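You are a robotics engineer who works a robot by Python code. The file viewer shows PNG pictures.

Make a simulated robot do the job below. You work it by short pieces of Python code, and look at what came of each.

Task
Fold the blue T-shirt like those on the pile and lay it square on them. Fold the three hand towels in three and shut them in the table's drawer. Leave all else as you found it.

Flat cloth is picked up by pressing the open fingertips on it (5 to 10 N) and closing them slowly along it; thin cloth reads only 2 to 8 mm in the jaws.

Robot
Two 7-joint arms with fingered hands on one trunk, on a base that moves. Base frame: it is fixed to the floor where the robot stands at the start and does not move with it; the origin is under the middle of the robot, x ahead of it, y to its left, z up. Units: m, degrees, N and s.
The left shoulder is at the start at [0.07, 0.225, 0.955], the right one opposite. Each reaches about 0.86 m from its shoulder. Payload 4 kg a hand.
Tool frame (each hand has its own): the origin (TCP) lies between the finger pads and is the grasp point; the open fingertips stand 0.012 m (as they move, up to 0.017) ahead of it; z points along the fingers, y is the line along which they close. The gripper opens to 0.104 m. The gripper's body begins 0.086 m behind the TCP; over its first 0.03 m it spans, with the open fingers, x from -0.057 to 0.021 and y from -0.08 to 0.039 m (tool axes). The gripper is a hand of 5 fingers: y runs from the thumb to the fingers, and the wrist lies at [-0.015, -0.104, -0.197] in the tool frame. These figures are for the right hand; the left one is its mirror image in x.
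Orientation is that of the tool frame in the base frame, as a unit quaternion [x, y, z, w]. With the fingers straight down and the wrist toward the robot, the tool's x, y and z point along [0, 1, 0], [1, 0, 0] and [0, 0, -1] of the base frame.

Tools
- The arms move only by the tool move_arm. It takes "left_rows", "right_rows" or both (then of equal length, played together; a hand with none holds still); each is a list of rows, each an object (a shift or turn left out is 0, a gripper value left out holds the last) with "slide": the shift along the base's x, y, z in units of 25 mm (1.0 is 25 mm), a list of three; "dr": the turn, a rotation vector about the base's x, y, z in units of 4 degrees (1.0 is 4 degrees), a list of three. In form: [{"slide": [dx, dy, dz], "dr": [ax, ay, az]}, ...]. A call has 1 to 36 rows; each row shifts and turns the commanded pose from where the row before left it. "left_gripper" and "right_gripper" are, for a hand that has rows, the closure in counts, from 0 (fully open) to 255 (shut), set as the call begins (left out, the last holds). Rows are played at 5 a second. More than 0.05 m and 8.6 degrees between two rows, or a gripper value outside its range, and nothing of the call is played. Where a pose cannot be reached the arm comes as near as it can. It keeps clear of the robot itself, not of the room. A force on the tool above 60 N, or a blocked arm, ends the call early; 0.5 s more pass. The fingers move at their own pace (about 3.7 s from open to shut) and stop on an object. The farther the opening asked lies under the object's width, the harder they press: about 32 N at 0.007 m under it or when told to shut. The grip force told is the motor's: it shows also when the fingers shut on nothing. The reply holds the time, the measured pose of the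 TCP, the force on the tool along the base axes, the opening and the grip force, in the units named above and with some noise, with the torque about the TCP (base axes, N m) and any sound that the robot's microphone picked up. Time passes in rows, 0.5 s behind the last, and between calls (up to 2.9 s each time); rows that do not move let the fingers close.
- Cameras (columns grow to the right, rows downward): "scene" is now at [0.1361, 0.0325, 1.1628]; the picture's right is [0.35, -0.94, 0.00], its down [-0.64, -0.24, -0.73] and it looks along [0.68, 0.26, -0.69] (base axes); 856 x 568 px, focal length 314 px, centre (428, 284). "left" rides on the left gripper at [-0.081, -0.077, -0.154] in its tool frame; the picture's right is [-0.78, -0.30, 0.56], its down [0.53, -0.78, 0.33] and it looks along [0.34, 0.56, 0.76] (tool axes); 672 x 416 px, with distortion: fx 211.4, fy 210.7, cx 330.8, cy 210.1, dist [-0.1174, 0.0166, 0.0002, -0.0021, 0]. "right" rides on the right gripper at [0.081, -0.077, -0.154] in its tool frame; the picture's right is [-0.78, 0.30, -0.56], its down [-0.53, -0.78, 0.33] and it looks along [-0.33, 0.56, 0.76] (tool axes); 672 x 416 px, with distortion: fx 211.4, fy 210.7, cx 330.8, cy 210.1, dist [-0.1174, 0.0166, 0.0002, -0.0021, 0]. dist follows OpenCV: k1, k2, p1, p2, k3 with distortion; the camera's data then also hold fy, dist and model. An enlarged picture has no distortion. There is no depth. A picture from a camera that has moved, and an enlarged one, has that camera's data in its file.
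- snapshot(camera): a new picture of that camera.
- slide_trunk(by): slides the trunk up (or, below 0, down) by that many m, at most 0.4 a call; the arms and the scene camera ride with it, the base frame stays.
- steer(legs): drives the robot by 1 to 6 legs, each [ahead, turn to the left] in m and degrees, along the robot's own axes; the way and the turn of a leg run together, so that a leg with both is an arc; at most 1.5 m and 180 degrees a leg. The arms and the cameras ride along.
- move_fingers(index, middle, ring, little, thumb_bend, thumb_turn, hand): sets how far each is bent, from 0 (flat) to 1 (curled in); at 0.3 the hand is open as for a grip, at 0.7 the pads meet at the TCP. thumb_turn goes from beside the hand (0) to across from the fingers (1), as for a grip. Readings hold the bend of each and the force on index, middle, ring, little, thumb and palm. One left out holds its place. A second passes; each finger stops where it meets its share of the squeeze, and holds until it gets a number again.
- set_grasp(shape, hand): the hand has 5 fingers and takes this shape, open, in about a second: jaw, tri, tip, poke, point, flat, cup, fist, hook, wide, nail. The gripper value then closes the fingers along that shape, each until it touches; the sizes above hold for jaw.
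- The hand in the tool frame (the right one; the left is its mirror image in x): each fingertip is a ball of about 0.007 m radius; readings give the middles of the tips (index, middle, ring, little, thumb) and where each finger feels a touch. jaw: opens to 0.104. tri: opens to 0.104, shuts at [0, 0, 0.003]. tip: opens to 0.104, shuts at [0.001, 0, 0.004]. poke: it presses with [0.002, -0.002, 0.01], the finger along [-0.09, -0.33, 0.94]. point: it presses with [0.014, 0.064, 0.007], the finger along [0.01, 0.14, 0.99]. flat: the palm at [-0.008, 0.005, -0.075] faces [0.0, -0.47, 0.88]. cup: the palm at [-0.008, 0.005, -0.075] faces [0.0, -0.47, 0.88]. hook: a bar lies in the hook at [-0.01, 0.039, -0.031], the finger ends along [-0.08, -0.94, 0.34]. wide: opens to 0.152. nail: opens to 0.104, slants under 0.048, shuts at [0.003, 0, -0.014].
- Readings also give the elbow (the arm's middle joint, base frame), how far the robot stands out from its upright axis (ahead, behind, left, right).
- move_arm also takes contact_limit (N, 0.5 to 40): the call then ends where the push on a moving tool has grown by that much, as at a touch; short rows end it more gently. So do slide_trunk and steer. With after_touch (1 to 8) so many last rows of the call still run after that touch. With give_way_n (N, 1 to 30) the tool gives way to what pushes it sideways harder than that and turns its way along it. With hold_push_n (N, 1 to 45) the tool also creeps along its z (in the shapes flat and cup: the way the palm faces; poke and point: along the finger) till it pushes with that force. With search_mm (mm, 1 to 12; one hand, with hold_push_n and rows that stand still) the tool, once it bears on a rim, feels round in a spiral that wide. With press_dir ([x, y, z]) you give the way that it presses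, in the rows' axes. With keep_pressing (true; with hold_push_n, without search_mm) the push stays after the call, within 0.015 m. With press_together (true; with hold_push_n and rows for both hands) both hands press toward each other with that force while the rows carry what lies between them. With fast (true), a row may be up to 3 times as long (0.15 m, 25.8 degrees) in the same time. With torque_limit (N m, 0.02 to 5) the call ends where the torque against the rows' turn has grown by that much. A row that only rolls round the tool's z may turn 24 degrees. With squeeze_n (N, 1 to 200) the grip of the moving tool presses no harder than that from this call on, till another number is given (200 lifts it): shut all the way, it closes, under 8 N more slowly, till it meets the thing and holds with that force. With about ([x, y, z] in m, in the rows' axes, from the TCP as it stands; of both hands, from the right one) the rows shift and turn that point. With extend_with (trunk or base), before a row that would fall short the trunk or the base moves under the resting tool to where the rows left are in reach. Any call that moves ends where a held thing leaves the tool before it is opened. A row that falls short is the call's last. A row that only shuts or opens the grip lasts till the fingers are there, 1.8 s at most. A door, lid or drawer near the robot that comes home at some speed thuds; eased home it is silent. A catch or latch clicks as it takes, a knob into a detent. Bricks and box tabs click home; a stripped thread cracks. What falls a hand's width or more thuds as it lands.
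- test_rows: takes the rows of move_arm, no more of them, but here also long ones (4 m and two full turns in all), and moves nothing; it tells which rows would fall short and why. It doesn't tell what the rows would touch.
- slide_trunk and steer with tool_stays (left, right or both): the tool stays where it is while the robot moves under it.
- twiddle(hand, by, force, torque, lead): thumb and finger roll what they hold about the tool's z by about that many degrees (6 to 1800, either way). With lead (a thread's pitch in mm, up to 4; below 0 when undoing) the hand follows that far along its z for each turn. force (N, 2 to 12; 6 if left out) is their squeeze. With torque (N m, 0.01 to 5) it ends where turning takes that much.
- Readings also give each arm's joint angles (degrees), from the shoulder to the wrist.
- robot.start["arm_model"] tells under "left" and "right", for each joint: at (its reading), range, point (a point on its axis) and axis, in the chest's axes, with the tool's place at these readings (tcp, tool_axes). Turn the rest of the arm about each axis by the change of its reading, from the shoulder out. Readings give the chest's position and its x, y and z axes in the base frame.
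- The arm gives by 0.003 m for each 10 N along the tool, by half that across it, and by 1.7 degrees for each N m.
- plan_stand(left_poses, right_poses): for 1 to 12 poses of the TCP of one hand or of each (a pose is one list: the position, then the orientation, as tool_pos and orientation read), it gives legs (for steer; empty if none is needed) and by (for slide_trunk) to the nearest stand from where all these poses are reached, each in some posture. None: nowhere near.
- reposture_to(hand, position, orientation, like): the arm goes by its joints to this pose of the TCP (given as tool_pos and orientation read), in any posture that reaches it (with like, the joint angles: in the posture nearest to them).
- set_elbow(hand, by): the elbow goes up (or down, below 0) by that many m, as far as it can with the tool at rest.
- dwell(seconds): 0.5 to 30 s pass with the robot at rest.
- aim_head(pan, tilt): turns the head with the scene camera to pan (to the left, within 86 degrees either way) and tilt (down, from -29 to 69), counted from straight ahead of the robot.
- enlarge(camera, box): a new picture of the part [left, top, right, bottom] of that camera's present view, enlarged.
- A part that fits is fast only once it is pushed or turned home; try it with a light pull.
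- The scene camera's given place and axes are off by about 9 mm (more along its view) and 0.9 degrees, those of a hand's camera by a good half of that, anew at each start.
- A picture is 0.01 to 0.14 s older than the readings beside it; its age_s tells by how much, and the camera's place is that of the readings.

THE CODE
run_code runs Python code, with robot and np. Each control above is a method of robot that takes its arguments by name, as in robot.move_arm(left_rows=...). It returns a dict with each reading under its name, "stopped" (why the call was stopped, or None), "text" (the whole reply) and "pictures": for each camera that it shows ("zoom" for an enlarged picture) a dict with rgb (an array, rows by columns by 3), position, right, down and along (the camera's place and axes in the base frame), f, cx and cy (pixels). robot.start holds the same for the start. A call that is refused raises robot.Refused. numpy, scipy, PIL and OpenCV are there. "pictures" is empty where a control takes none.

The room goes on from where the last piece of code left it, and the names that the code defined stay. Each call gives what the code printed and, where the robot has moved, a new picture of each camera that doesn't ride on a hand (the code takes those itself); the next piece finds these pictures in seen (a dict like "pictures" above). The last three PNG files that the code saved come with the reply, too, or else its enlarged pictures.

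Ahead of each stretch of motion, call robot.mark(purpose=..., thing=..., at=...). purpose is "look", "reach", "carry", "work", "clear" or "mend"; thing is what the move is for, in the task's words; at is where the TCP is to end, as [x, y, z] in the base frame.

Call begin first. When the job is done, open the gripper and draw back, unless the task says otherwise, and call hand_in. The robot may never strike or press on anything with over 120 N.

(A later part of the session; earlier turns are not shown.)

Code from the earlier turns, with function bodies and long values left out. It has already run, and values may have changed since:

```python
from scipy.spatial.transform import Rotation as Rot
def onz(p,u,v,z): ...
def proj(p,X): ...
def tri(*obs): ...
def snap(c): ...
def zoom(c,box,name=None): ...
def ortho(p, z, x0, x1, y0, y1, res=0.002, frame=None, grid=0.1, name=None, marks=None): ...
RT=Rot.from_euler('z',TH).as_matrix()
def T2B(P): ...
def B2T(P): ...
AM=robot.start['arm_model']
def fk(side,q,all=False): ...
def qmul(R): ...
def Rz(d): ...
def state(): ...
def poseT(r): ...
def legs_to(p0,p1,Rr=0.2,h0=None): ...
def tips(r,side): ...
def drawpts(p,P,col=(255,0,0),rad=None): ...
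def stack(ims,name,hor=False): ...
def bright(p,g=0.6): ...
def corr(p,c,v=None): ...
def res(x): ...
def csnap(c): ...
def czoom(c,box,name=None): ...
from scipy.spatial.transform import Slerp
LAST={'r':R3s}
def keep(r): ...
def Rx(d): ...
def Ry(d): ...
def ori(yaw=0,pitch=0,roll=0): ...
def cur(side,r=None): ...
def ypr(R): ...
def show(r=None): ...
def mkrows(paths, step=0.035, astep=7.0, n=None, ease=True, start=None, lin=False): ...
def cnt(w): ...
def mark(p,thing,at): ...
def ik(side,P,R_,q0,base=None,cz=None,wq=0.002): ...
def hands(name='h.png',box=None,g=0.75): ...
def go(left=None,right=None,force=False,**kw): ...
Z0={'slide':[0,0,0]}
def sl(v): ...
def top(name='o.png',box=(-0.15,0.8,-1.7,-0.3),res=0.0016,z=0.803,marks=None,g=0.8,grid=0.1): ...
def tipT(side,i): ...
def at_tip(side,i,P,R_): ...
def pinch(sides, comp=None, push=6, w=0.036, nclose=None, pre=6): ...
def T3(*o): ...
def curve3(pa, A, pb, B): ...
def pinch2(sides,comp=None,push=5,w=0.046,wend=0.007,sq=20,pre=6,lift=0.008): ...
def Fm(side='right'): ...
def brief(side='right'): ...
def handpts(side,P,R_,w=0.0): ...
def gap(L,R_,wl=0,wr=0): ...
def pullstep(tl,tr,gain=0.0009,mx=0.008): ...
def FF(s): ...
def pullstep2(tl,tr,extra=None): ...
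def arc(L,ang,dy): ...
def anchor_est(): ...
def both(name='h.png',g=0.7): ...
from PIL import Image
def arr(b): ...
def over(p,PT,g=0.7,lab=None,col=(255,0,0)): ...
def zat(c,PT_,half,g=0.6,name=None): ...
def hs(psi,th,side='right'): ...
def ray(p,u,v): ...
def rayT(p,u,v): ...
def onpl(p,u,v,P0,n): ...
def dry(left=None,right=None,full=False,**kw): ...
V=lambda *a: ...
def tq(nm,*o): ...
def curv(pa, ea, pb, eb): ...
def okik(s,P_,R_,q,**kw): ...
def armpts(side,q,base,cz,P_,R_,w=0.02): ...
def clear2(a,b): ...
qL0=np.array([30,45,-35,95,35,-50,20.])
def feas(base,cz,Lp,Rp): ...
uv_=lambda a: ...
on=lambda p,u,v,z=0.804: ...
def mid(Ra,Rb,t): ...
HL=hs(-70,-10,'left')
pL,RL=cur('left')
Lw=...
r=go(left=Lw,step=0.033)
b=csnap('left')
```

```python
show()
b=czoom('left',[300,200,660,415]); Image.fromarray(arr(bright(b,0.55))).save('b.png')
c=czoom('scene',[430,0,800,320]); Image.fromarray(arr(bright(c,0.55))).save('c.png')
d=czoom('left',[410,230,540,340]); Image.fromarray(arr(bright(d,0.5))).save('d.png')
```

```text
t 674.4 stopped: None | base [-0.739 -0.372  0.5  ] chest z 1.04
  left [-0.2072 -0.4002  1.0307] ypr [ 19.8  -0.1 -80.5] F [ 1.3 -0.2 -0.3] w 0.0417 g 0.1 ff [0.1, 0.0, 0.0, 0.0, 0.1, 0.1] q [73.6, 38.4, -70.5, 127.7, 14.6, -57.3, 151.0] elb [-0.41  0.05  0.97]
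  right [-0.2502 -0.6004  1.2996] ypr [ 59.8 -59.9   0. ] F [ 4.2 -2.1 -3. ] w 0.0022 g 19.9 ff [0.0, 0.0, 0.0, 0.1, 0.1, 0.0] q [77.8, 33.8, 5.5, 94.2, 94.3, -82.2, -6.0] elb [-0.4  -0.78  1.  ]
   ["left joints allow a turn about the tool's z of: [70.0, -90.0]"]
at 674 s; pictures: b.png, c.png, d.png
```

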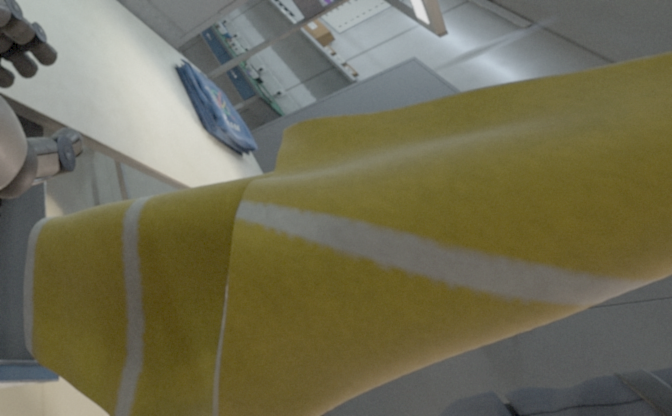

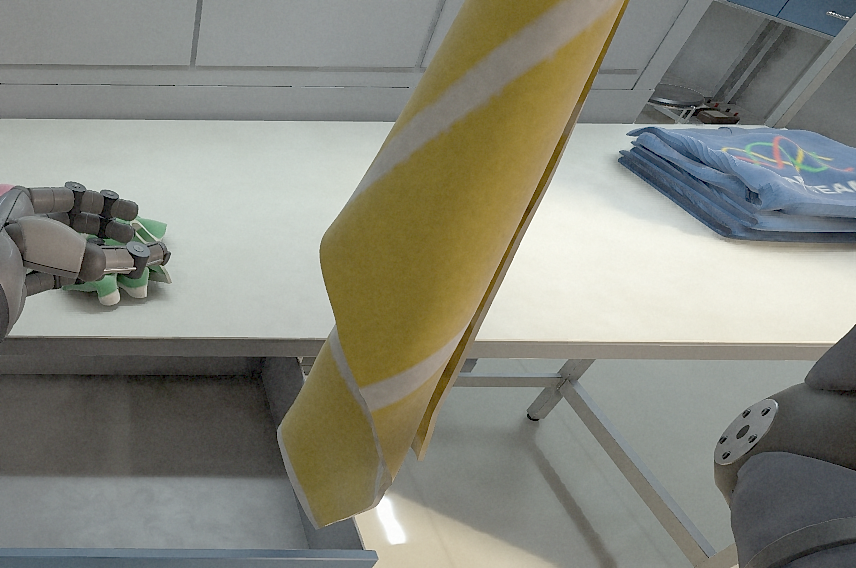

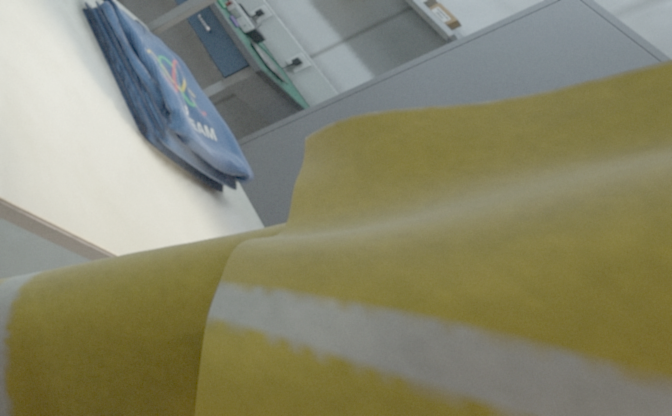

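```python
pR,RR=cur('right')
o,dv=rayT(d,305,137)
for t in np.arange(0.30,0.50,0.02):
    P_=o+dv/np.linalg.norm(dv)*t; print(round(t,2),P_.round(3),np.linalg.norm(P_-pR).round(3),np.ravel(proj(c,T2B(P_))).round())
G=pR
tq('stripe1 edge',(b,240,210),(c,355,197))
tq('bottom corner',(b,32,355),(c,316,527))
tq('bottom left',(b,40,222),(c,278,430))
```

```text
0.3 [-0.203 -0.572  1.103] 0.204 [424. 121.]
0.32 [-0.195 -0.591  1.101] 0.207 [446. 120.]
0.34 [-0.187 -0.609  1.099] 0.211 [468. 119.]
0.36 [-0.179 -0.627  1.097] 0.217 [489. 119.]
0.38 [-0.171 -0.645  1.094] 0.225 [509. 118.]
0.4 [-0.162 -0.663  1.092] 0.234 [529. 118.]
0.42 [-0.154 -0.682  1.09 ] 0.244 [547. 117.]
0.44 [-0.146 -0.7    1.088] 0.256 [565. 117.]
0.46 [-0.138 -0.718  1.086] 0.268 [583. 116.]
0.48 [-0.13  -0.736  1.084] 0.282 [600. 116.]
stripe1 edge [-0.255 -0.523  1.072] [0.008 0.008] d=0.241
bottom corner [-0.296 -0.58   0.802] [0.0003 0.0003] d=0.501
bottom left [-0.195 -0.558  0.835] [0.0054 0.0054] d=0.469
at 674 s; pictures: none, as the robot has not moved
```

```python
qLn=np.array(LAST['r']['left_joint angles']); qRn=np.array(LAST['r']['right_joint angles'])
b_=poseT(LAST['r']); off0=V(0.07,-0.02,-0.203)
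res=[]
for cz in (1.04,1.16):
  for yaw in (-45,-65):
    for X in (-0.10,-0.18):
      for Y in (-0.40,-0.50,-0.58):
        PR=V(X,Y,1.31); RRr=ori(yaw,-60); C=PR+Rz(yaw-60)@off0
        A=ik('right',PR,RRr,qRn,cz=cz)
        for psi in (-10,-30):
            HLr=hs(psi,0,'left'); B=ik('left',C,HLr,qLn,cz=cz)
            cl=clear2(armpts('left',B[0],b_,cz,C,HLr),armpts('right',A[0],b_,cz,PR,RRr))
            print(cz,yaw,X,Y,psi,np.round(A[0]).astype(int),round(A[1],1),np.round(B[0]).astype(int),round(B[1],1),round(cl,3))
print(AM['right']['range'])
```

```text
1.04 -45 -0.1 -0.4 -10 [ 115  -12  -71   51   -5 -109   60] 0.0 [  73  -16  -65   84  -34 -114  151] 0.0 -0.015
1.04 -45 -0.1 -0.4 -30 [ 115  -12  -71   51   -5 -109   60] 0.0 [  84    1  -75  100   -8 -104  164] 0.0 -0.032
1.04 -45 -0.1 -0.5 -10 [ 109    4  -64   71  -12 -111   53] 0.0 [  92  -22  -83   69   -4 -112  171] 14.0 -0.039
1.04 -45 -0.1 -0.5 -30 [ 109    4  -64   71  -12 -111   53] 0.0 [  87  -15  -77   80   -8 -101  167] 0.0 -0.05
1.04 -45 -0.1 -0.58 -10 [ 103   15  -57   81  -15 -108   47] 0.0 [  94  -22  -84   70   -1 -100  171] 43.3 -0.045
1.04 -45 -0.1 -0.58 -30 [ 103   15  -57   81  -15 -108   47] 0.0 [ 92 -22 -82  70  -1 -92 171] 15.1 -0.062
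1.04 -45 -0.18 -0.4 -10 [  98  -19  -42   71  -49 -114   33] 0.0 [  58  -22  -60   98  -58 -114  133] 2.8 -0.079
1.04 -45 -0.18 -0.4 -30 [  98  -19  -42   71  -49 -114   33] 0.0 [  70   -6  -66  113  -26 -114  146] 0.0 -0.068
1.04 -45 -0.18 -0.5 -10 [  94   -5  -39   88  -45 -114   25] 0.0 [  74  -22  -73   86  -34 -114  153] 19.2 -0.088
1.04 -45 -0.18 -0.5 -30 [  94   -5  -39   88  -45 -114   25] 0.0 [  81  -19  -75   93  -16 -114  160] 0.0 -0.073
1.04 -45 -0.18 -0.58 -10 [  93    8  -38   97  -35 -114   24] 0.0 [  94  -22  -85   83    0 -112  171] 45.8 -0.068
1.04 -45 -0.18 -0.58 -30 [  93    8  -38   97  -35 -114   24] 0.0 [  92  -22  -83   84   -1 -105  171] 17.2 -0.067
1.04 -65 -0.1 -0.4 -10 [ 121  -22  -90   28    7 -110   66] 13.6 [  68  -16  -61   91  -43 -114  143] 0.0 0.009
1.04 -65 -0.1 -0.4 -30 [ 121  -22  -90   28    7 -110   66] 13.6 [  83    4  -74  106   -8 -107  163] 0.0 -0.027
1.04 -65 -0.1 -0.5 -10 [ 113   -9  -68   42  -20 -114   55] 0.0 [  86  -22  -78   73  -15 -114  166] 7.8 -0.006
1.04 -65 -0.1 -0.5 -30 [ 113   -9  -68   42  -20 -114   55] 0.0 [  86  -13  -77   87   -9 -105  166] 0.0 -0.043
1.04 -65 -0.1 -0.58 -10 [ 107    4  -62   59  -26 -114   48] 0.0 [  93  -22  -84   73   -1 -106  171] 37.1 -0.044
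1.04 -65 -0.1 -0.58 -30 [ 107    4  -62   59  -26 -114   48] 0.0 [ 91 -22 -82  73  -2 -98 171] 8.8 -0.051
1.04 -65 -0.18 -0.4 -10 [ 100  -22  -44   57  -60 -114   35] 13.0 [  54  -22  -59  104  -62 -114  128] 2.6 -0.084
1.04 -65 -0.18 -0.4 -30 [ 100  -22  -44   57  -60 -114   35] 13.0 [  63   -8  -62  118  -33 -114  137] 0.0 -0.059
1.04 -65 -0.18 -0.5 -10 [  95  -15  -36   68  -67 -114   26] 0.0 [  67  -22  -71   92  -45 -114  146] 19.1 -0.067
1.04 -65 -0.18 -0.5 -30 [  95  -15  -36   68  -67 -114   26] 0.0 [  71  -20  -69   99  -30 -114  148] 0.0 -0.078
1.04 -65 -0.18 -0.58 -10 [  93   -2  -38   80  -59 -114   23] 0.0 [  93  -22  -84   85   -2 -114  171] 35.5 -0.07
1.04 -65 -0.18 -0.58 -30 [  93   -2  -38   80  -59 -114   23] 0.0 [  92  -22  -82   88   -2 -110  171] 13.0 -0.071
1.16 -45 -0.1 -0.4 -10 [  90  -11  -59   69  -35 -114   54] 0.0 [  65  -11  -77   83  -34 -114  165] 0.0 -0.046
1.16 -45 -0.1 -0.4 -30 [  90  -11  -59   69  -35 -114   54] 0.0 [  69    3  -82  100  -22 -100  170] 0.0 -0.052
1.16 -45 -0.1 -0.5 -10 [  87    5  -57   87  -32 -114   50] 0.0 [  70  -22  -82   69  -26 -108  171] 14.1 -0.049
1.16 -45 -0.1 -0.5 -30 [  87    5  -57   87  -32 -114   50] 0.0 [ 69 -15 -82  80 -24 -98 171] 0.0 -0.054
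1.16 -45 -0.1 -0.58 -10 [  87   19  -58   96  -24 -112   52] 0.0 [ 72 -22 -85  70 -21 -98 171] 43.3 -0.037
1.16 -45 -0.1 -0.58 -30 [  87   19  -58   96  -24 -112   52] 0.0 [ 70 -22 -82  69 -23 -89 171] 15.2 -0.054
1.16 -45 -0.18 -0.4 -10 [  77  -19  -46   86  -63 -114   33] 0.0 [  47  -16  -70   96  -60 -114  147] 0.0 -0.071
1.16 -45 -0.18 -0.4 -30 [  77  -19  -46   86  -63 -114   33] 0.0 [  67    1  -85  112  -26 -114  166] 0.0 -0.064
1.16 -45 -0.18 -0.5 -10 [  74   -4  -43  103  -56 -114   27] 0.0 [  58  -22  -80   82  -43 -114  161] 14.9 -0.074
1.16 -45 -0.18 -0.5 -30 [  74   -4  -43  103  -56 -114   27] 0.0 [  70  -16  -88   92  -23 -112  171] 0.0 -0.081
1.16 -45 -0.18 -0.58 -10 [  74    9  -40  112  -46 -114   27] 0.0 [  70  -22  -89   81  -24 -109  171] 44.6 -0.072
1.16 -45 -0.18 -0.58 -30 [  74    9  -40  112  -46 -114   27] 0.0 [  69  -22  -87   82  -23 -102  171] 15.8 -0.084
1.16 -65 -0.1 -0.4 -10 [  91  -22  -52   45  -52 -114   55] 6.9 [  59  -10  -73   90  -42 -114  158] 0.0 -0.024
1.16 -65 -0.1 -0.4 -30 [  91  -22  -52   45  -52 -114   55] 6.9 [  68    6  -82  106  -23 -103  168] 0.0 -0.058
1.16 -65 -0.1 -0.5 -10 [  85  -10  -46   63  -59 -114   46] 0.0 [  70  -22  -83   72  -26 -114  171] 7.5 -0.034
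1.16 -65 -0.1 -0.5 -30 [  85  -10  -46   63  -59 -114   46] 0.0 [  70  -12  -84   87  -23 -102  171] 0.0 -0.057
1.16 -65 -0.1 -0.58 -10 [  83    3  -48   76  -52 -114   43] 0.0 [  71  -22  -85   73  -23 -103  171] 36.9 -0.042
1.16 -65 -0.1 -0.58 -30 [  83    3  -48   76  -52 -114   43] 0.0 [ 69 -22 -83  73 -24 -95 171] 8.5 -0.053
1.16 -65 -0.18 -0.4 -10 [  77  -22  -45   72  -77 -114   34] 11.9 [  43  -15  -69  102  -64 -114  143] 0.0 -0.069
1.16 -65 -0.18 -0.4 -30 [  77  -22  -45   72  -77 -114   34] 11.9 [  60    2  -82  118  -33 -114  159] 0.0 -0.058
1.16 -65 -0.18 -0.5 -10 [  75  -14  -39   83  -78 -114   27] 0.0 [  52  -22  -77   87  -53 -114  155] 12.2 -0.054
1.16 -65 -0.18 -0.5 -30 [  75  -14  -39   83  -78 -114   27] 0.0 [  65  -14  -85   98  -30 -114  165] 0.0 -0.078
1.16 -65 -0.18 -0.58 -10 [  74   -1  -38   95  -70 -114   24] 0.0 [  69  -22  -89   84  -26 -114  171] 39.5 -0.067
1.16 -65 -0.18 -0.58 -30 [  74   -1  -38   95  -70 -114   24] 0.0 [  69  -22  -88   86  -24 -107  171] 11.1 -0.079
[[-66.0, 170.0], [-23.0, 147.0], [-147.0, 147.0], [2.0, 144.0], [-164.0, 164.0], [-115.0, 115.0], [-172.0, 172.0]]
at 674 s; pictures: none, as the robot has not moved
```

```python
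for cz in (1.04,1.16):
  for (yaw,pitch,roll) in ((0,-20,-60),(20,-20,-60),(20,-10,-45),(35,-20,-60)):
    for X,Y in ((-0.13,-0.50),(-0.13,-0.58),(-0.2,-0.58)):
        PR=V(X,Y,1.22); RRr=ori(yaw,pitch,roll); C=PR+V(0,0.03,-0.24)
        A=ik('right',PR,RRr,qRn,cz=cz)
        HLr=hs(-60,-10,'left'); B=ik('left',C,HLr,qLn,cz=cz)
        cl=clear2(armpts('left',B[0],b_,cz,C,HLr),armpts('right',A[0],b_,cz,PR,RRr))
        print(cz,(yaw,pitch,roll),X,Y,np.round(A[0]).astype(int),round(A[1],1),np.round(B[0]).astype(int),round(B[1],1),round(cl,3))
```

```text
1.04 (0, -20, -60) -0.13 -0.5 [ 124    7  -94   73   39 -114   28] 0.0 [ 70  20 -75 108   0 -64 156] 0.0 0.086
1.04 (0, -20, -60) -0.13 -0.58 [  87    1  -34   83  -33 -114  -22] 0.0 [ 72   6 -78  97  -3 -67 157] 0.0 0.005
1.04 (0, -20, -60) -0.2 -0.58 [ 139   22 -105   98   55 -114   38] 0.0 [ 70   6 -80 109  -5 -79 158] 0.0 0.086
1.04 (20, -20, -60) -0.13 -0.5 [ 105   14  -63   91   16 -112    7] 0.0 [ 70  20 -75 108   0 -64 156] 0.0 0.052
1.04 (20, -20, -60) -0.13 -0.58 [ 100   25  -56   98   16 -109    0] 0.0 [ 72   6 -78  97  -3 -67 157] 0.0 0.052
1.04 (20, -20, -60) -0.2 -0.58 [ 117   33  -72  111   36 -114   17] 0.0 [ 70   6 -80 109  -5 -79 158] 0.0 0.052
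1.04 (20, -10, -45) -0.13 -0.5 [ 108   13  -56   81   32 -112    5] 0.0 [ 70  20 -75 108   0 -64 156] 0.0 0.111
1.04 (20, -10, -45) -0.13 -0.58 [ 105   23  -51   87   33 -111   -1] 0.0 [ 72   6 -78  97  -3 -67 157] 0.0 0.111
1.04 (20, -10, -45) -0.2 -0.58 [ 116   32  -64  100   52 -114   13] 0.0 [ 70   6 -80 109  -5 -79 158] 0.0 0.111
1.04 (35, -20, -60) -0.13 -0.5 [  99   20  -54  100   21 -103   -1] 0.0 [ 70  20 -75 108   0 -64 156] 0.0 0.051
1.04 (35, -20, -60) -0.13 -0.58 [  94   30  -46  105   24 -100   -8] 0.0 [ 72   6 -78  97  -3 -67 157] 0.0 0.051
1.04 (35, -20, -60) -0.2 -0.58 [  97   33  -45  117   29 -111   -3] 0.0 [ 70   6 -80 109  -5 -79 158] 0.0 0.051
1.16 (0, -20, -60) -0.13 -0.5 [  71   -8  -39   86  -45 -114  -13] 0.0 [ 56  19 -79 101 -19 -56 163] 0.0 0.028
1.16 (0, -20, -60) -0.13 -0.58 [  70    5  -38   96  -37 -114  -15] 0.0 [ 59   6 -83  90 -19 -59 165] 0.0 0.022
1.16 (0, -20, -60) -0.2 -0.58 [  60   -5  -30  110  -56 -114  -33] 0.0 [ 56   7 -86 102 -22 -70 165] 0.0 -0.027
1.16 (20, -20, -60) -0.13 -0.5 [  81   13  -56  104   -5 -114    3] 0.0 [ 56  19 -79 101 -19 -56 163] 0.0 0.052
1.16 (20, -20, -60) -0.13 -0.58 [  84   29  -58  111    6 -109    7] 0.0 [ 59   6 -83  90 -19 -59 165] 0.0 0.052
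1.16 (20, -20, -60) -0.2 -0.58 [ 109   38  -84  124   31 -114   33] 0.0 [ 56   7 -86 102 -22 -70 165] 0.0 0.052
1.16 (20, -10, -45) -0.13 -0.5 [  92   18  -58   97   26 -113   13] 0.0 [ 56  19 -79 101 -19 -56 163] 0.0 0.111
1.16 (20, -10, -45) -0.13 -0.58 [  88   29  -51  103   26 -111    7] 0.0 [ 59   6 -83  90 -19 -59 165] 0.0 0.111
1.16 (20, -10, -45) -0.2 -0.58 [ 100   38  -64  117   44 -114   23] 0.0 [ 56   7 -86 102 -22 -70 165] 0.0 0.111
1.16 (35, -20, -60) -0.13 -0.5 [  82   23  -57  113    9 -103    5] 0.0 [ 56  19 -79 101 -19 -56 163] 0.0 0.051
1.16 (35, -20, -60) -0.13 -0.58 [ 75  34 -46 118  13 -97  -2] 0.0 [ 59   6 -83  90 -19 -59 165] 0.0 0.051
1.16 (35, -20, -60) -0.2 -0.58 [  77   37  -46  131   17 -109    2] 0.0 [ 56   7 -86 102 -22 -70 165] 0.0 0.051
at 674 s; pictures: none, as the robot has not moved
```

```python
Rw=[(V(-0.16,-0.59,1.26),ori(28,-20,-55))]
print(dry(right=Rw,astep=5))
mark('work','yellow hand towel',Rw[-1][0])
r=go(right=Rw,astep=5,still=3)
b=csnap('left'); Image.fromarray(arr(bright(b,0.6))).save('b.png')
c=czoom('scene',[400,0,770,320]); Image.fromarray(arr(bright(c,0.55))).save('c.png')
```

```text
(20, 'every row is in reach')
t 679.1 stopped: None | base [-0.739 -0.372  0.5  ] chest z 1.04
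  left [-0.2073 -0.4002  1.0304] ypr [ 19.8  -0.2 -80.5] F [ 1.3 -0.1 -0.1] w 0.0417 g 0.0 ff [0.0, 0.1, 0.0, 0.0, 0.0, 0.0] q [73.6, 38.4, -70.6, 127.7, 14.5, -57.3, 151.0] elb [-0.41  0.05  0.97]
  right [-0.1599 -0.5905  1.261 ] ypr [ 28.5 -20.3 -55.3] F [-0.8  0.7  1.6] w 0.0006 g 19.5 ff [0.1, 0.0, 0.0, 0.0, 0.0, 0.1] q [105.6, 30.8, -51.0, 100.7, 31.7, -105.6, -1.8] elb [-0.39 -0.75  1.13]
   ["right joints allow a turn about the tool's z of: [40.0, -120.0]"]
at 680 s; pictures: scene, b.png, c.png
```

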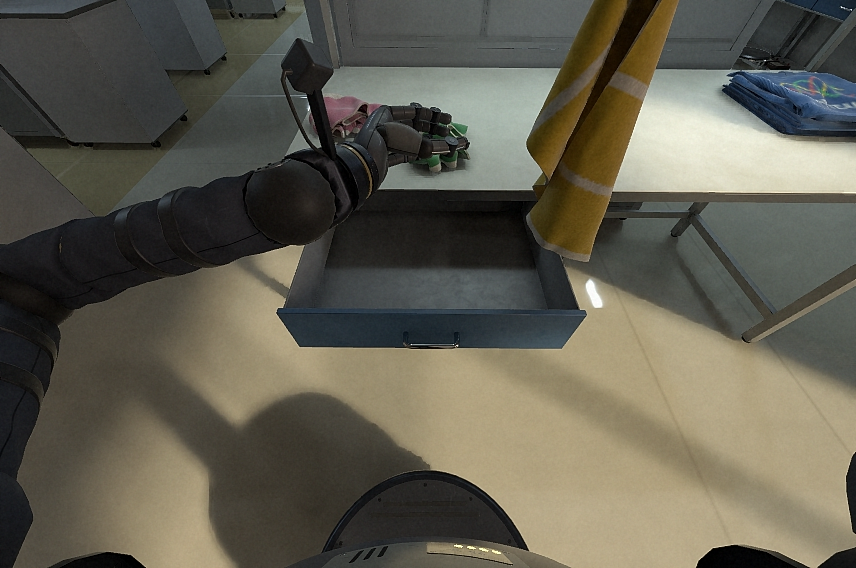

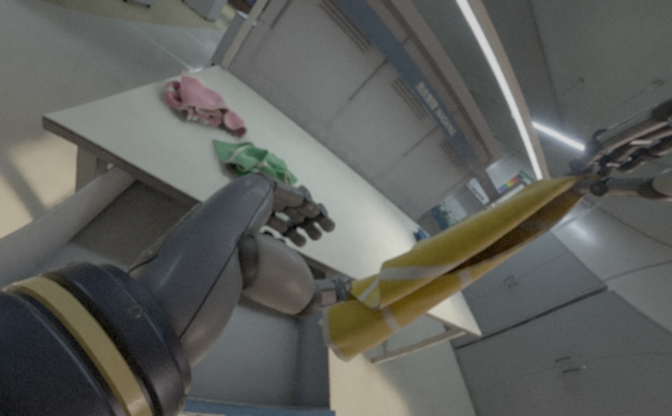

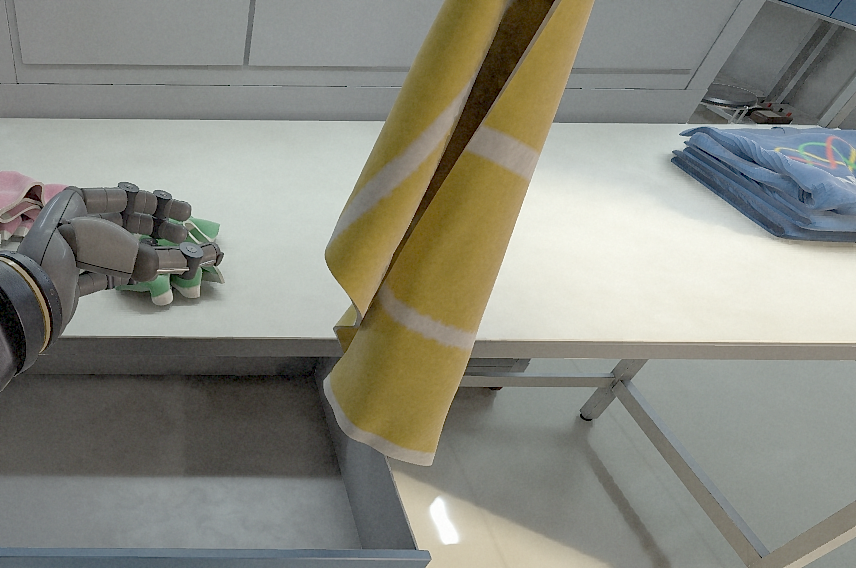

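```python
print(np.array(LAST['r']['right_fingertips']))
a=czoom('right',[200,150,460,400]); Image.fromarray(arr(bright(a,0.55))).save('a.png')
b=czoom('left',[310,170,560,370]); Image.fromarray(arr(bright(b,0.55))).save('b.png')
d=czoom('left',[500,120,660,250]); Image.fromarray(arr(bright(d,0.55))).save('d.png')
```

```text
[[ 0.007   0.0087  0.0038]
 [-0.0121  0.0068  0.004 ]
 [-0.0287  0.0009 -0.0005]
 [-0.0435  0.0025 -0.0121]
 [ 0.003  -0.0063  0.0022]]
at 682 s; pictures: a.png, b.png, d.png
```

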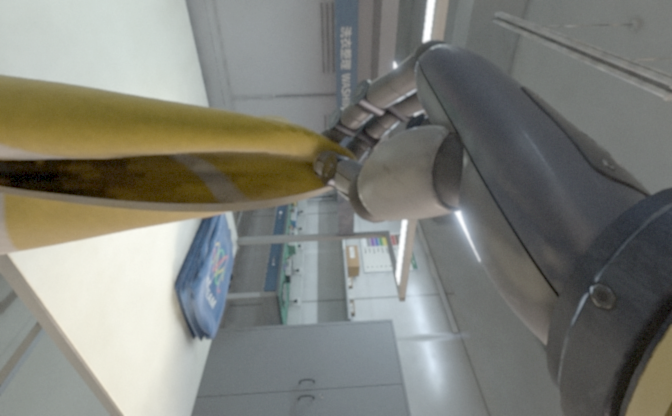

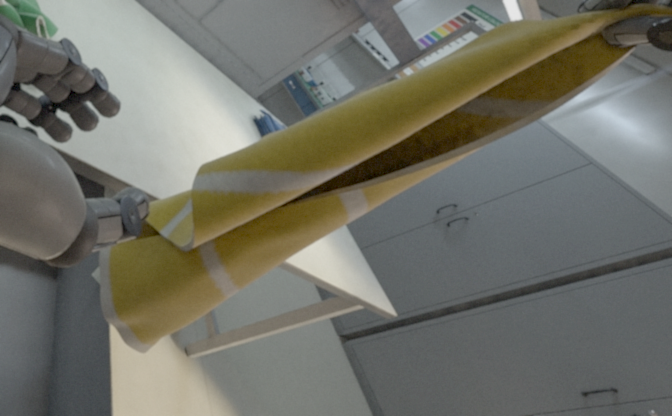

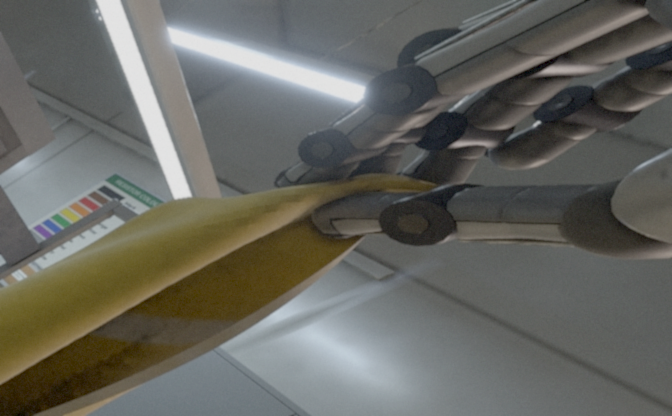

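```python
qRn=np.array(LAST['r']['right_joint angles']); qLn=np.array(LAST['r']['left_joint angles'])
for cz in (1.04,1.15):
  for P_,o_ in [((-0.11,-0.25,1.16),(105,-30,-20)),((-0.11,-0.25,1.16),(105,-40,0)),((-0.16,-0.40,0.96),(105,-20,0)),((-0.22,-0.57,0.78),(100,-15,0)),((-0.22,-0.57,0.78),(80,-25,0))]:
    print(cz,P_,o_,okik('right',V(*P_),ori(*o_),qRn,cz=cz))
  for yaw in (-10,-30,-50):
    Lp=(V(-0.12,-0.42,0.68),ori(yaw,5)); Rp=(V(-0.22,-0.57,0.78),ori(90,-25))
    print(cz,yaw,feas(b_,cz,Lp,Rp))
Rw=[(V(-0.14,-0.44,1.24),ori(70,-28,-30)),(V(-0.11,-0.25,1.16),ori(105,-35,-5)),(V(-0.15,-0.37,0.99),ori(105,-28,0)),(V(-0.22,-0.57,0.78),ori(95,-22,0))]
Lw=[(V(-0.25,-0.16,1.0),mid(cur('left')[1],ori(-35,-10),0.5)),(V(-0.22,-0.02,0.97),ori(-35,-10)),(V(-0.20,-0.08,0.93),ori(-35,-5)),(V(-0.15,-0.27,0.86),ori(-30,0))]
print(dry(left=Lw,right=Rw,step=0.04))
```

```text
1.04 (-0.11, -0.25, 1.16) (105, -30, -20) (np.True_, [95, -10, -15, 37, 79, -86, -63], 0.0)
1.04 (-0.11, -0.25, 1.16) (105, -40, 0) (False, [106, -9, -56, 7, 138, -87, -71], 12.6)
1.04 (-0.16, -0.4, 0.96) (105, -20, 0) (np.False_, [69, 7, -20, 62, 87, -107, -57], 0.0)
1.04 (-0.22, -0.57, 0.78) (100, -15, 0) (np.True_, [40, 30, -15, 81, 90, -105, -71], 0.0)
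1.04 (-0.22, -0.57, 0.78) (80, -25, 0) (np.True_, [26, 24, 3, 92, 85, -97, -60], 0.0)
1.04 -10 (np.float64(21.739306796731306), np.float64(18.573493013779213), np.float64(0.027453777548074328))
1.04 -30 (np.float64(25.21792171561199), np.float64(18.573493013779213), np.float64(0.05842605932864347))
1.04 -50 (np.float64(25.99737493480683), np.float64(18.573493013779213), np.float64(0.09569248256367109))
1.15 (-0.11, -0.25, 1.16) (105, -30, -20) (np.True_, [77, -7, -20, 54, 80, -82, -63], 0.0)
1.15 (-0.11, -0.25, 1.16) (105, -40, 0) (False, [96, -10, -45, 7, 124, -90, -79], 3.4)
1.15 (-0.16, -0.4, 0.96) (105, -20, 0) (np.True_, [58, 9, -23, 63, 85, -101, -67], 0.0)
1.15 (-0.22, -0.57, 0.78) (100, -15, 0) (np.True_, [34, 28, -19, 71, 86, -97, -85], 0.0)
1.15 (-0.22, -0.57, 0.78) (80, -25, 0) (np.True_, [20, 24, -1, 81, 84, -89, -77], 0.0)
1.15 -10 (np.float64(18.08731683511907), np.float64(22.672308650307983), np.float64(0.027453777548074328))
1.15 -30 (np.float64(20.992878376500467), np.float64(22.672308650307983), np.float64(0.05842605932864347))
1.15 -50 (np.float64(20.61509014154985), np.float64(22.672308650307983), np.float64(0.09569248256367109))
(30, 'right hand would fall short: row 16, 17 (row 16: the arm is stretched; short by 0.013 m and 5.0 degrees; another posture of the arm reaches the last pose; with extend_with the robot looks for a place from which the rows are in rea')
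at 682 s; pictures: scene
```

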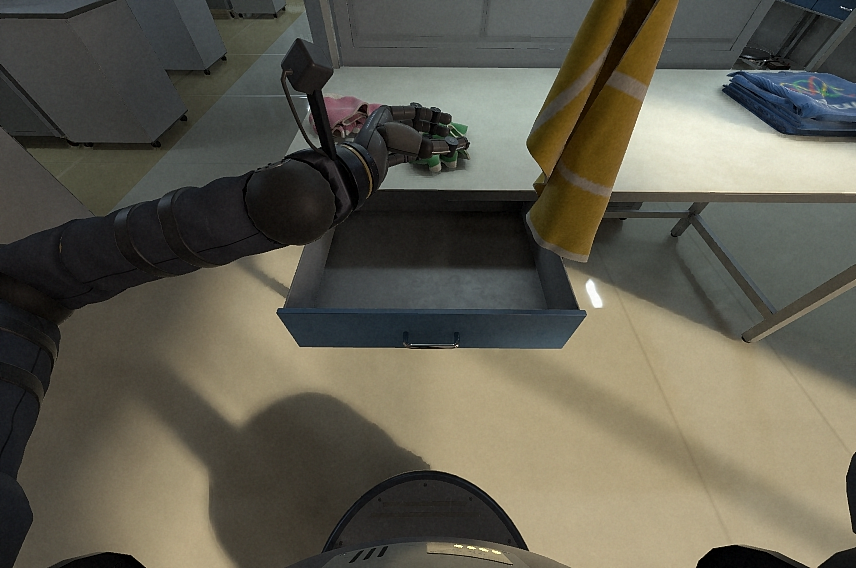

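```python
Rw=[(V(-0.15,-0.46,1.24),ori(68,-25,-38)),(V(-0.13,-0.27,1.18),ori(105,-28,-20))]
Lw=[(V(-0.21,-0.22,1.02),hs(-75,-15,'left')),(V(-0.18,-0.03,1.0),hs(-80,-20,'left'))]
print(dry(left=Lw,right=Rw,step=0.03,astep=5))
mark('carry','yellow hand towel',Rw[-1][0])
r=go(left=Lw,right=Rw,step=0.03,astep=5,still=3)
b=csnap('left'); Image.fromarray(arr(bright(b,0.6))).save('b.png')
a=csnap('right'); Image.fromarray(arr(bright(a,0.6))).save('a.png')
```

```text
(21, 'every row is in reach')
t 686.6 stopped: None | base [-0.739 -0.372  0.5  ] chest z 1.039
  left [-0.1799 -0.0301  1.0001] ypr [ 10.1   0.  -70.1] F [ 1.9 -1.7  1. ] w 0.0417 g 0.0 ff [0.0, 0.0, 0.0, 0.0, 0.0, 0.1] q [77.4, 84.3, -73.8, 96.6, 144.7, -35.1, 19.0] elb [-0.62  0.18  1.03]
  right [-0.1302 -0.2697  1.1794] ypr [105.  -27.7 -19.9] F [ 2.8 -3.2 -2.2] w 0.0 g 20.0 ff [0.1, 0.0, 0.0, 0.0, 0.0, 0.0] q [97.5, -2.3, -30.1, 43.3, 94.1, -83.8, -57.0] elb [-0.35 -0.57  1.1 ]
   ["left joints allow a turn about the tool's z of: [10.0, -130.0]", "right joints allow a turn about the tool's z of: [160.0, -10.0]"]
at 687 s; pictures: scene, b.png, a.png
```

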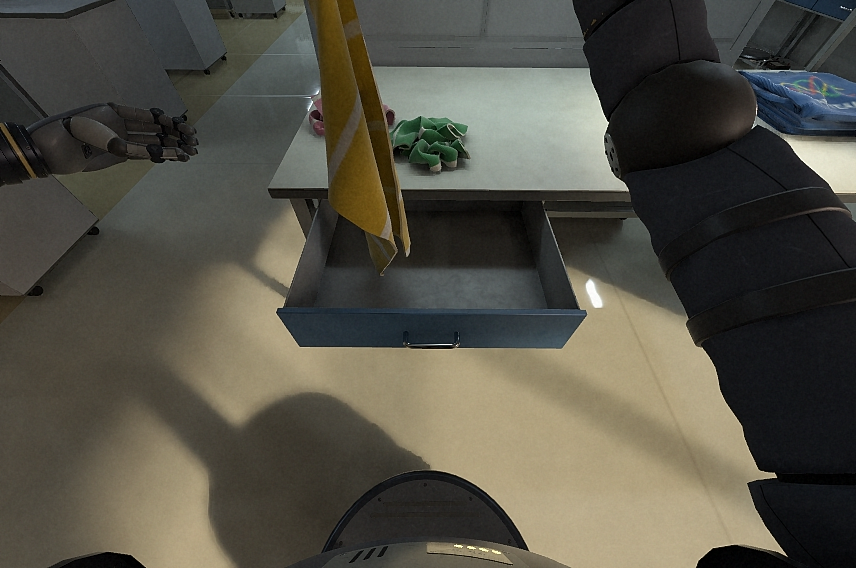

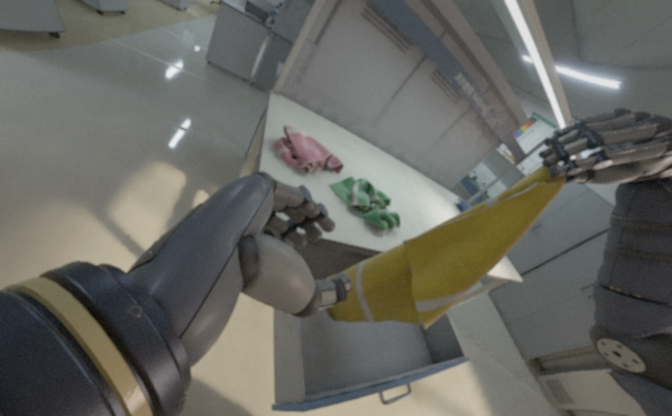

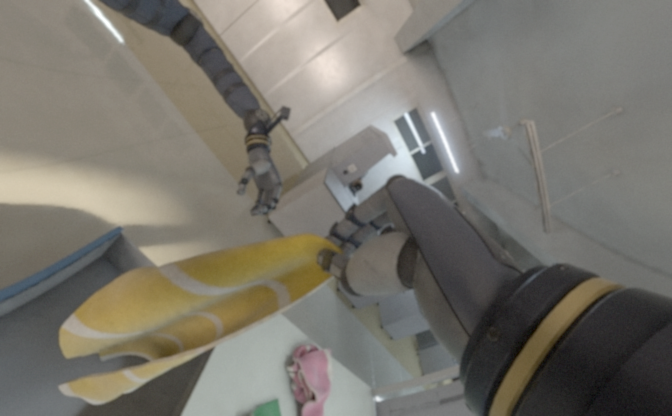

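```python
b=czoom('left',[320,150,580,350]); Image.fromarray(arr(bright(b,0.55))).save('b.png')
c=czoom('scene',[210,0,560,290]); Image.fromarray(arr(bright(c,0.5))).save('c.png')
print(np.array(LAST['r']['right_fingertips']))
```

```text
[[ 0.0029  0.0108  0.0051]
 [-0.0121  0.0068  0.004 ]
 [-0.0292  0.0001  0.    ]
 [-0.0429  0.0019 -0.0117]
 [ 0.0035 -0.0054  0.0018]]
at 690 s; pictures: b.png, c.png
```

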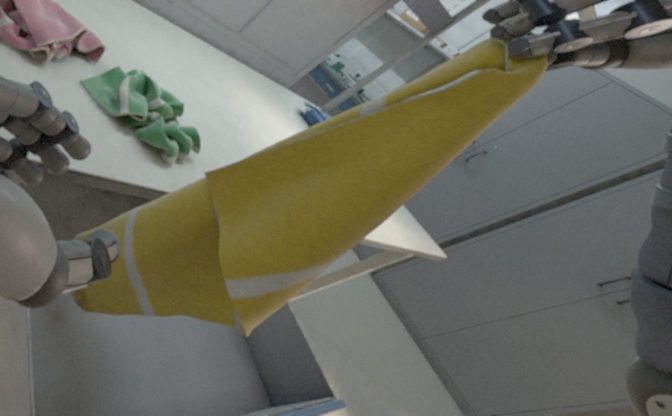

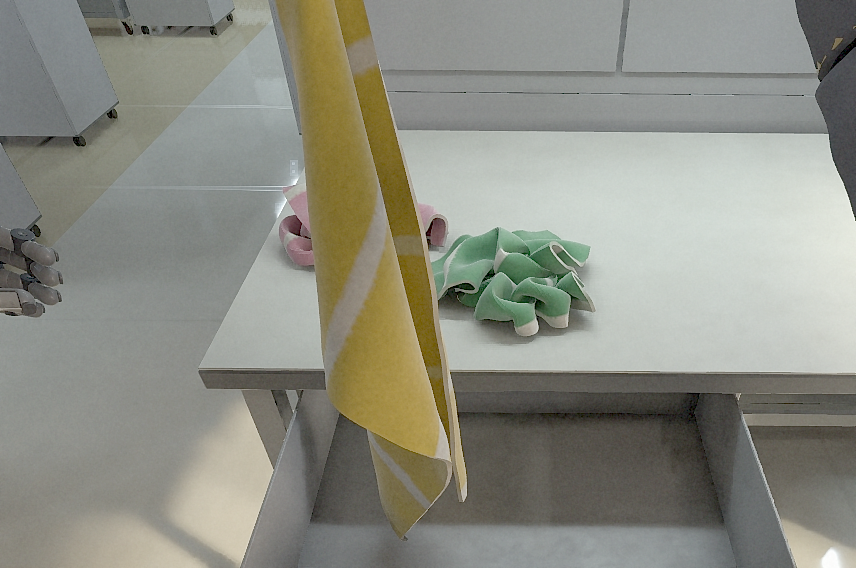

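```python
pR,RR=cur('right'); G=pR
S=tq('stripe1 end',(b,226,288),(c,327,366))
E=curv(c,[(326,385),(335,408),(365,428),(400,445),(440,458)],b,[(207,175),(218,225),(222,275),(235,310),(246,335),(232,325),(150,315)])
o,dv=rayT(b,207,175); dv=dv/np.linalg.norm(dv)
for t in np.arange(0.40,0.56,0.02):
    P_=o+dv*t; print(round(t,2),P_.round(3),np.linalg.norm(P_-pR).round(3),np.linalg.norm(P_-S).round(3),np.ravel(proj(c,T2B(P_))).round())
```

```text
stripe1 end [-0.197 -0.225  0.935] [0.0071 0.0071] d=0.257
   (326, 385) [-0.2014 -0.2259  0.9294] 0.0002
   (335, 408) [-0.2207 -0.2348  0.9225] 0.0001
   (365, 428) [-0.2271 -0.2562  0.9084] 0.0003
   (400, 445) [-0.2284 -0.2814  0.8921] 0.0002
   (440, 458) [-0.2214 -0.3112  0.8716] 0.0002
0.4 [-0.092 -0.241  0.949] 0.235 0.107 [362. 287.]
0.42 [-0.083 -0.256  0.94 ] 0.244 0.118 [383. 292.]
0.44 [-0.074 -0.272  0.932] 0.254 0.131 [403. 296.]
0.46 [-0.065 -0.287  0.923] 0.265 0.146 [422. 300.]
0.48 [-0.056 -0.303  0.914] 0.278 0.162 [440. 304.]
0.5 [-0.047 -0.318  0.905] 0.291 0.179 [457. 307.]
0.52 [-0.037 -0.334  0.896] 0.305 0.197 [474. 311.]
0.54 [-0.028 -0.349  0.887] 0.319 0.215 [490. 314.]
0.56 [-0.019 -0.365  0.879] 0.334 0.233 [506. 317.]
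at 690 s; pictures: none, as the robot has not moved
```

```python
qRn=np.array(LAST['r']['right_joint angles']); qLn=np.array(LAST['r']['left_joint angles'])
off0=V(0.035,0.03,-0.23)
print(ori(-90,0,40)[:,2],ori(-90,0,-40)[:,2])
def mg(x): q=x[0]; return round(min(q[3]-7,q[1]+23,115-abs(q[5]),144-q[3],172-abs(q[6]),164-abs(q[4])),0) if x[1]<0.3 else -round(float(x[1]))
for bx,cz in ((-0.739,1.04),(-0.53,1.15),(-0.53,1.27)):
  bb=np.array([bx,-0.372,0.5])
  for X,Y in ((-0.13,-0.27),(-0.13,-0.40),(-0.22,-0.30),(-0.22,-0.42),(-0.35,-0.36)):
    if X-bx<0.28: continue
    PR=V(X,Y,1.18); RRr=ori(105,-28,-20); A=ik('right',PR,RRr,qRn,base=bb,cz=cz)
    s=''
    for yaw,roll in ((-90,-40),(-75,-40),(-75,-55),(-60,-50)):
        C=PR+off0; Lr=ori(yaw,0,roll); B=ik('left',C,Lr,qL0,base=bb,cz=cz)
        s+=f' | {yaw},{roll}: {mg(B)} {clear2(armpts("left",B[0],bb,cz,C,Lr),armpts("right",A[0],bb,cz,PR,RRr)):.3f}'
    print(bx,cz,X,Y,'R',mg(A),s)
```

```text
[ 6.42787610e-01  1.42727521e-16 -7.66044443e-01] [-6.42787610e-01 -1.42727521e-16 -7.66044443e-01]
-0.739 1.04 -0.13 -0.27 R 21.0  | -90,-40: -35 0.090 | -75,-40: -20 0.091 | -75,-55: -34 0.121 | -60,-50: -11 0.110
-0.739 1.04 -0.13 -0.4 R 22.0  | -90,-40: -36 0.090 | -75,-40: -20 0.091 | -75,-55: -32 0.121 | -60,-50: -10 0.110
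-0.739 1.04 -0.22 -0.3 R 30.0  | -90,-40: 1.0 0.090 | -75,-40: 1.0 0.091 | -75,-55: 1.0 0.121 | -60,-50: 6.0 0.110
-0.739 1.04 -0.22 -0.42 R 22.0  | -90,-40: 0.0 0.090 | -75,-40: 5.0 0.091 | -75,-55: 1.0 0.121 | -60,-50: 14.0 0.110
-0.739 1.04 -0.35 -0.36 R 29.0  | -90,-40: 1.0 0.090 | -75,-40: 12.0 0.091 | -75,-55: 9.0 0.121 | -60,-50: 22.0 0.110
-0.53 1.15 -0.13 -0.27 R 30.0  | -90,-40: 1.0 0.090 | -75,-40: 10.0 0.091 | -75,-55: 4.0 0.121 | -60,-50: 18.0 0.110
-0.53 1.15 -0.13 -0.4 R 24.0  | -90,-40: 6.0 0.090 | -75,-40: 18.0 0.091 | -75,-55: 12.0 0.121 | -60,-50: 27.0 0.110
-0.53 1.15 -0.22 -0.3 R 12.0  | -90,-40: 10.0 0.090 | -75,-40: 21.0 0.091 | -75,-55: 16.0 0.121 | -60,-50: 29.0 0.110
-0.53 1.15 -0.22 -0.42 R 8.0  | -90,-40: 16.0 0.090 | -75,-40: 26.0 0.091 | -75,-55: 23.0 0.121 | -60,-50: 30.0 0.110
-0.53 1.27 -0.13 -0.27 R 24.0  | -90,-40: 4.0 0.090 | -75,-40: 15.0 0.091 | -75,-55: 6.0 0.121 | -60,-50: 22.0 0.110
-0.53 1.27 -0.13 -0.4 R 18.0  | -90,-40: 11.0 0.090 | -75,-40: 23.0 0.091 | -75,-55: 15.0 0.121 | -60,-50: 31.0 0.110
-0.53 1.27 -0.22 -0.3 R 4.0  | -90,-40: 15.0 0.090 | -75,-40: 26.0 0.091 | -75,-55: 17.0 0.121 | -60,-50: 33.0 0.110
-0.53 1.27 -0.22 -0.42 R -2  | -90,-40: 20.0 0.090 | -75,-40: 31.0 0.091 | -75,-55: 24.0 0.121 | -60,-50: 40.0 0.110
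at 690 s; pictures: none, as the robot has not moved
```

```python
mark('reach','yellow hand towel',V(-0.10,-0.24,0.95))
r=keep(robot.slide_trunk(by=0.08,tool_stays='right'))
r=keep(robot.steer(legs=[[0.225,-0.5]],tool_stays='right')); show()
b=csnap('left'); Image.fromarray(arr(bright(b,0.6))).save('b.png')
```

```text
t 697.6 stopped: None | base [-0.516 -0.368 -0.2  ] chest z 1.1172
  left [ 0.0494 -0.0342  1.08  ] ypr [  9.5  -0.  -70. ] F [ 2.5 -0.4  0.7] w 0.0417 g 0.1 ff [0.0, 0.0, 0.0, 0.0, 0.0, 0.0] q [84.9, 84.4, -81.7, 96.4, 146.0, -35.0, 18.2] elb [-0.39  0.18  1.12]
  right [-0.1292 -0.2699  1.1796] ypr [104.6 -27.7 -20.1] F [ 3.1 -1.8 -2.8] w 0.0 g 19.6 ff [0.1, 0.0, 0.1, 0.0, 0.1, 0.0] q [74.4, 9.1, -33.9, 113.4, 85.2, -78.1, -12.1] elb [-0.13 -0.64  1.04]
at 698 s; pictures: scene, b.png
```

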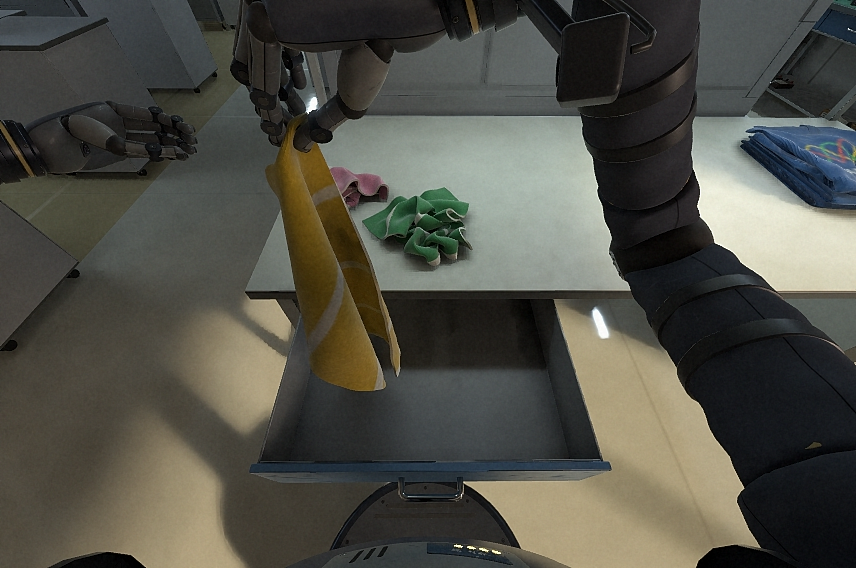

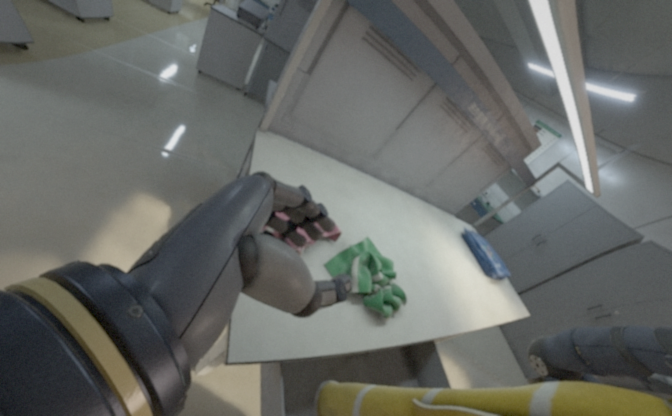

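```python
o1,d1=o.copy(),dv.copy()
b=czoom('left',[310,330,600,415]); Image.fromarray(arr(bright(b,0.55))).save('b.png')
b2=csnap('left')
def tri2(o1,d1,o2,d2):
    n=np.cross(d1,d2); t=np.cross(o2-o1,d2)@n/(n@n); s=np.cross(o2-o1,d1)@n/(n@n)
    return ((o1+t*d1+o2+s*d2)/2).round(4),round(abs((o2-o1)@n)/np.linalg.norm(n),4)
print(tri2(o1,d1,*rayT(b2,413,403)), B2T(b2['position']))
```

```text
(array([-0.0972, -0.2311,  0.9537]), np.float64(0.0024)) [-0.04410051  0.06477728  1.2065695 ]
at 698 s; pictures: b.png
```

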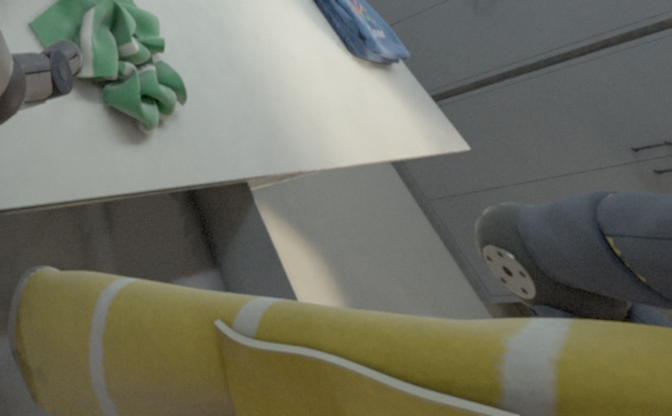

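```python
RLg=ori(-70,0,-48)
Lw=[(V(0.01,-0.15,1.03),mid(cur('left')[1],RLg,0.6)),(V(-0.055,-0.222,0.985),RLg)]
print(dry(left=Lw+[(V(-0.119,-0.235,0.974),RLg)],step=0.03,astep=6))
r=go(left=Lw,lg=cnt(0.036),step=0.03,astep=6)
b=csnap('left'); Image.fromarray(arr(bright(b,0.6))).save('b.png')
```

```text
(18, 'every row is in reach')
t 702.0 stopped: None | base [-0.516 -0.368 -0.2  ] chest z 1.1188
  left [-0.0553 -0.2217  0.9849] ypr [-69.9   0.1 -48. ] F [ 0.7 -0.5  0.2] w 0.0336 g 0.0 ff [0.0, 0.0, 0.0, 0.0, 0.0, 0.0] q [83.6, 48.2, -82.5, 82.8, 142.5, -83.1, -21.2] elb [-0.21  0.09  1.1 ]
  right [-0.1292 -0.2701  1.1796] ypr [104.7 -27.7 -20. ] F [ 2.3 -1.8 -2.8] w 0.0 g 20.1 ff [0.0, 0.0, 0.1, 0.1, 0.0, 0.0] q [74.2, 9.2, -34.0, 113.6, 85.1, -78.0, -12.2] elb [-0.13 -0.64  1.05]
   ["left joints allow a turn about the tool's z of: [60.0, -170.0]"]
at 702 s; pictures: scene, b.png
```

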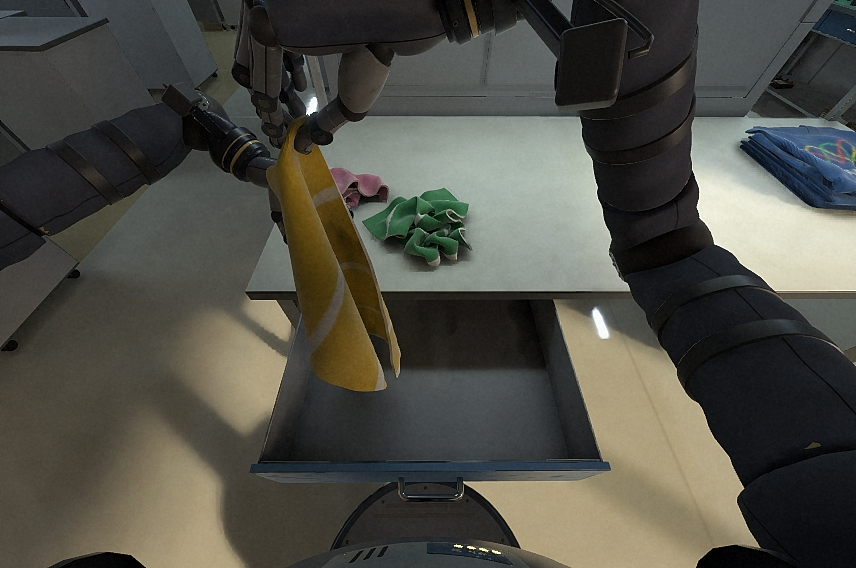

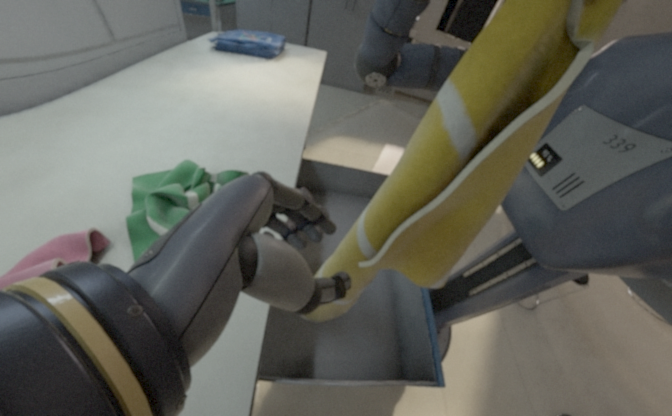

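```python
b3=czoom('left',[270,150,490,320]); Image.fromarray(arr(bright(b3,0.55))).save('b.png')
bs=csnap('left')
print(tri2(o1,d1,*rayT(bs,360,265)),tri2(*rayT(b2,413,403),*rayT(bs,360,265)))
E=curv(b,[(222,325),(250,341),(300,350),(350,365),(400,385),(450,401)],bs,[(360,265),(378,258),(400,227),(435,203),(470,170),(520,115)])
```

```text
(array([-0.0956, -0.2296,  0.9529]), np.float64(0.0068)) (array([-0.0944, -0.2262,  0.9552]), np.float64(0.0041))
   (222, 325) [-0.026  -0.1317  1.1452] 0.0
   (250, 341) [-0.026  -0.1317  1.1452] 0.0
   (300, 350) [-0.026  -0.1317  1.1452] 0.0
   (350, 365) [-0.026  -0.1317  1.1452] 0.0
   (400, 385) [-0.026  -0.1317  1.1452] 0.0
   (450, 401) [-0.026  -0.1317  1.1452] 0.0
at 702 s; pictures: b.png
```

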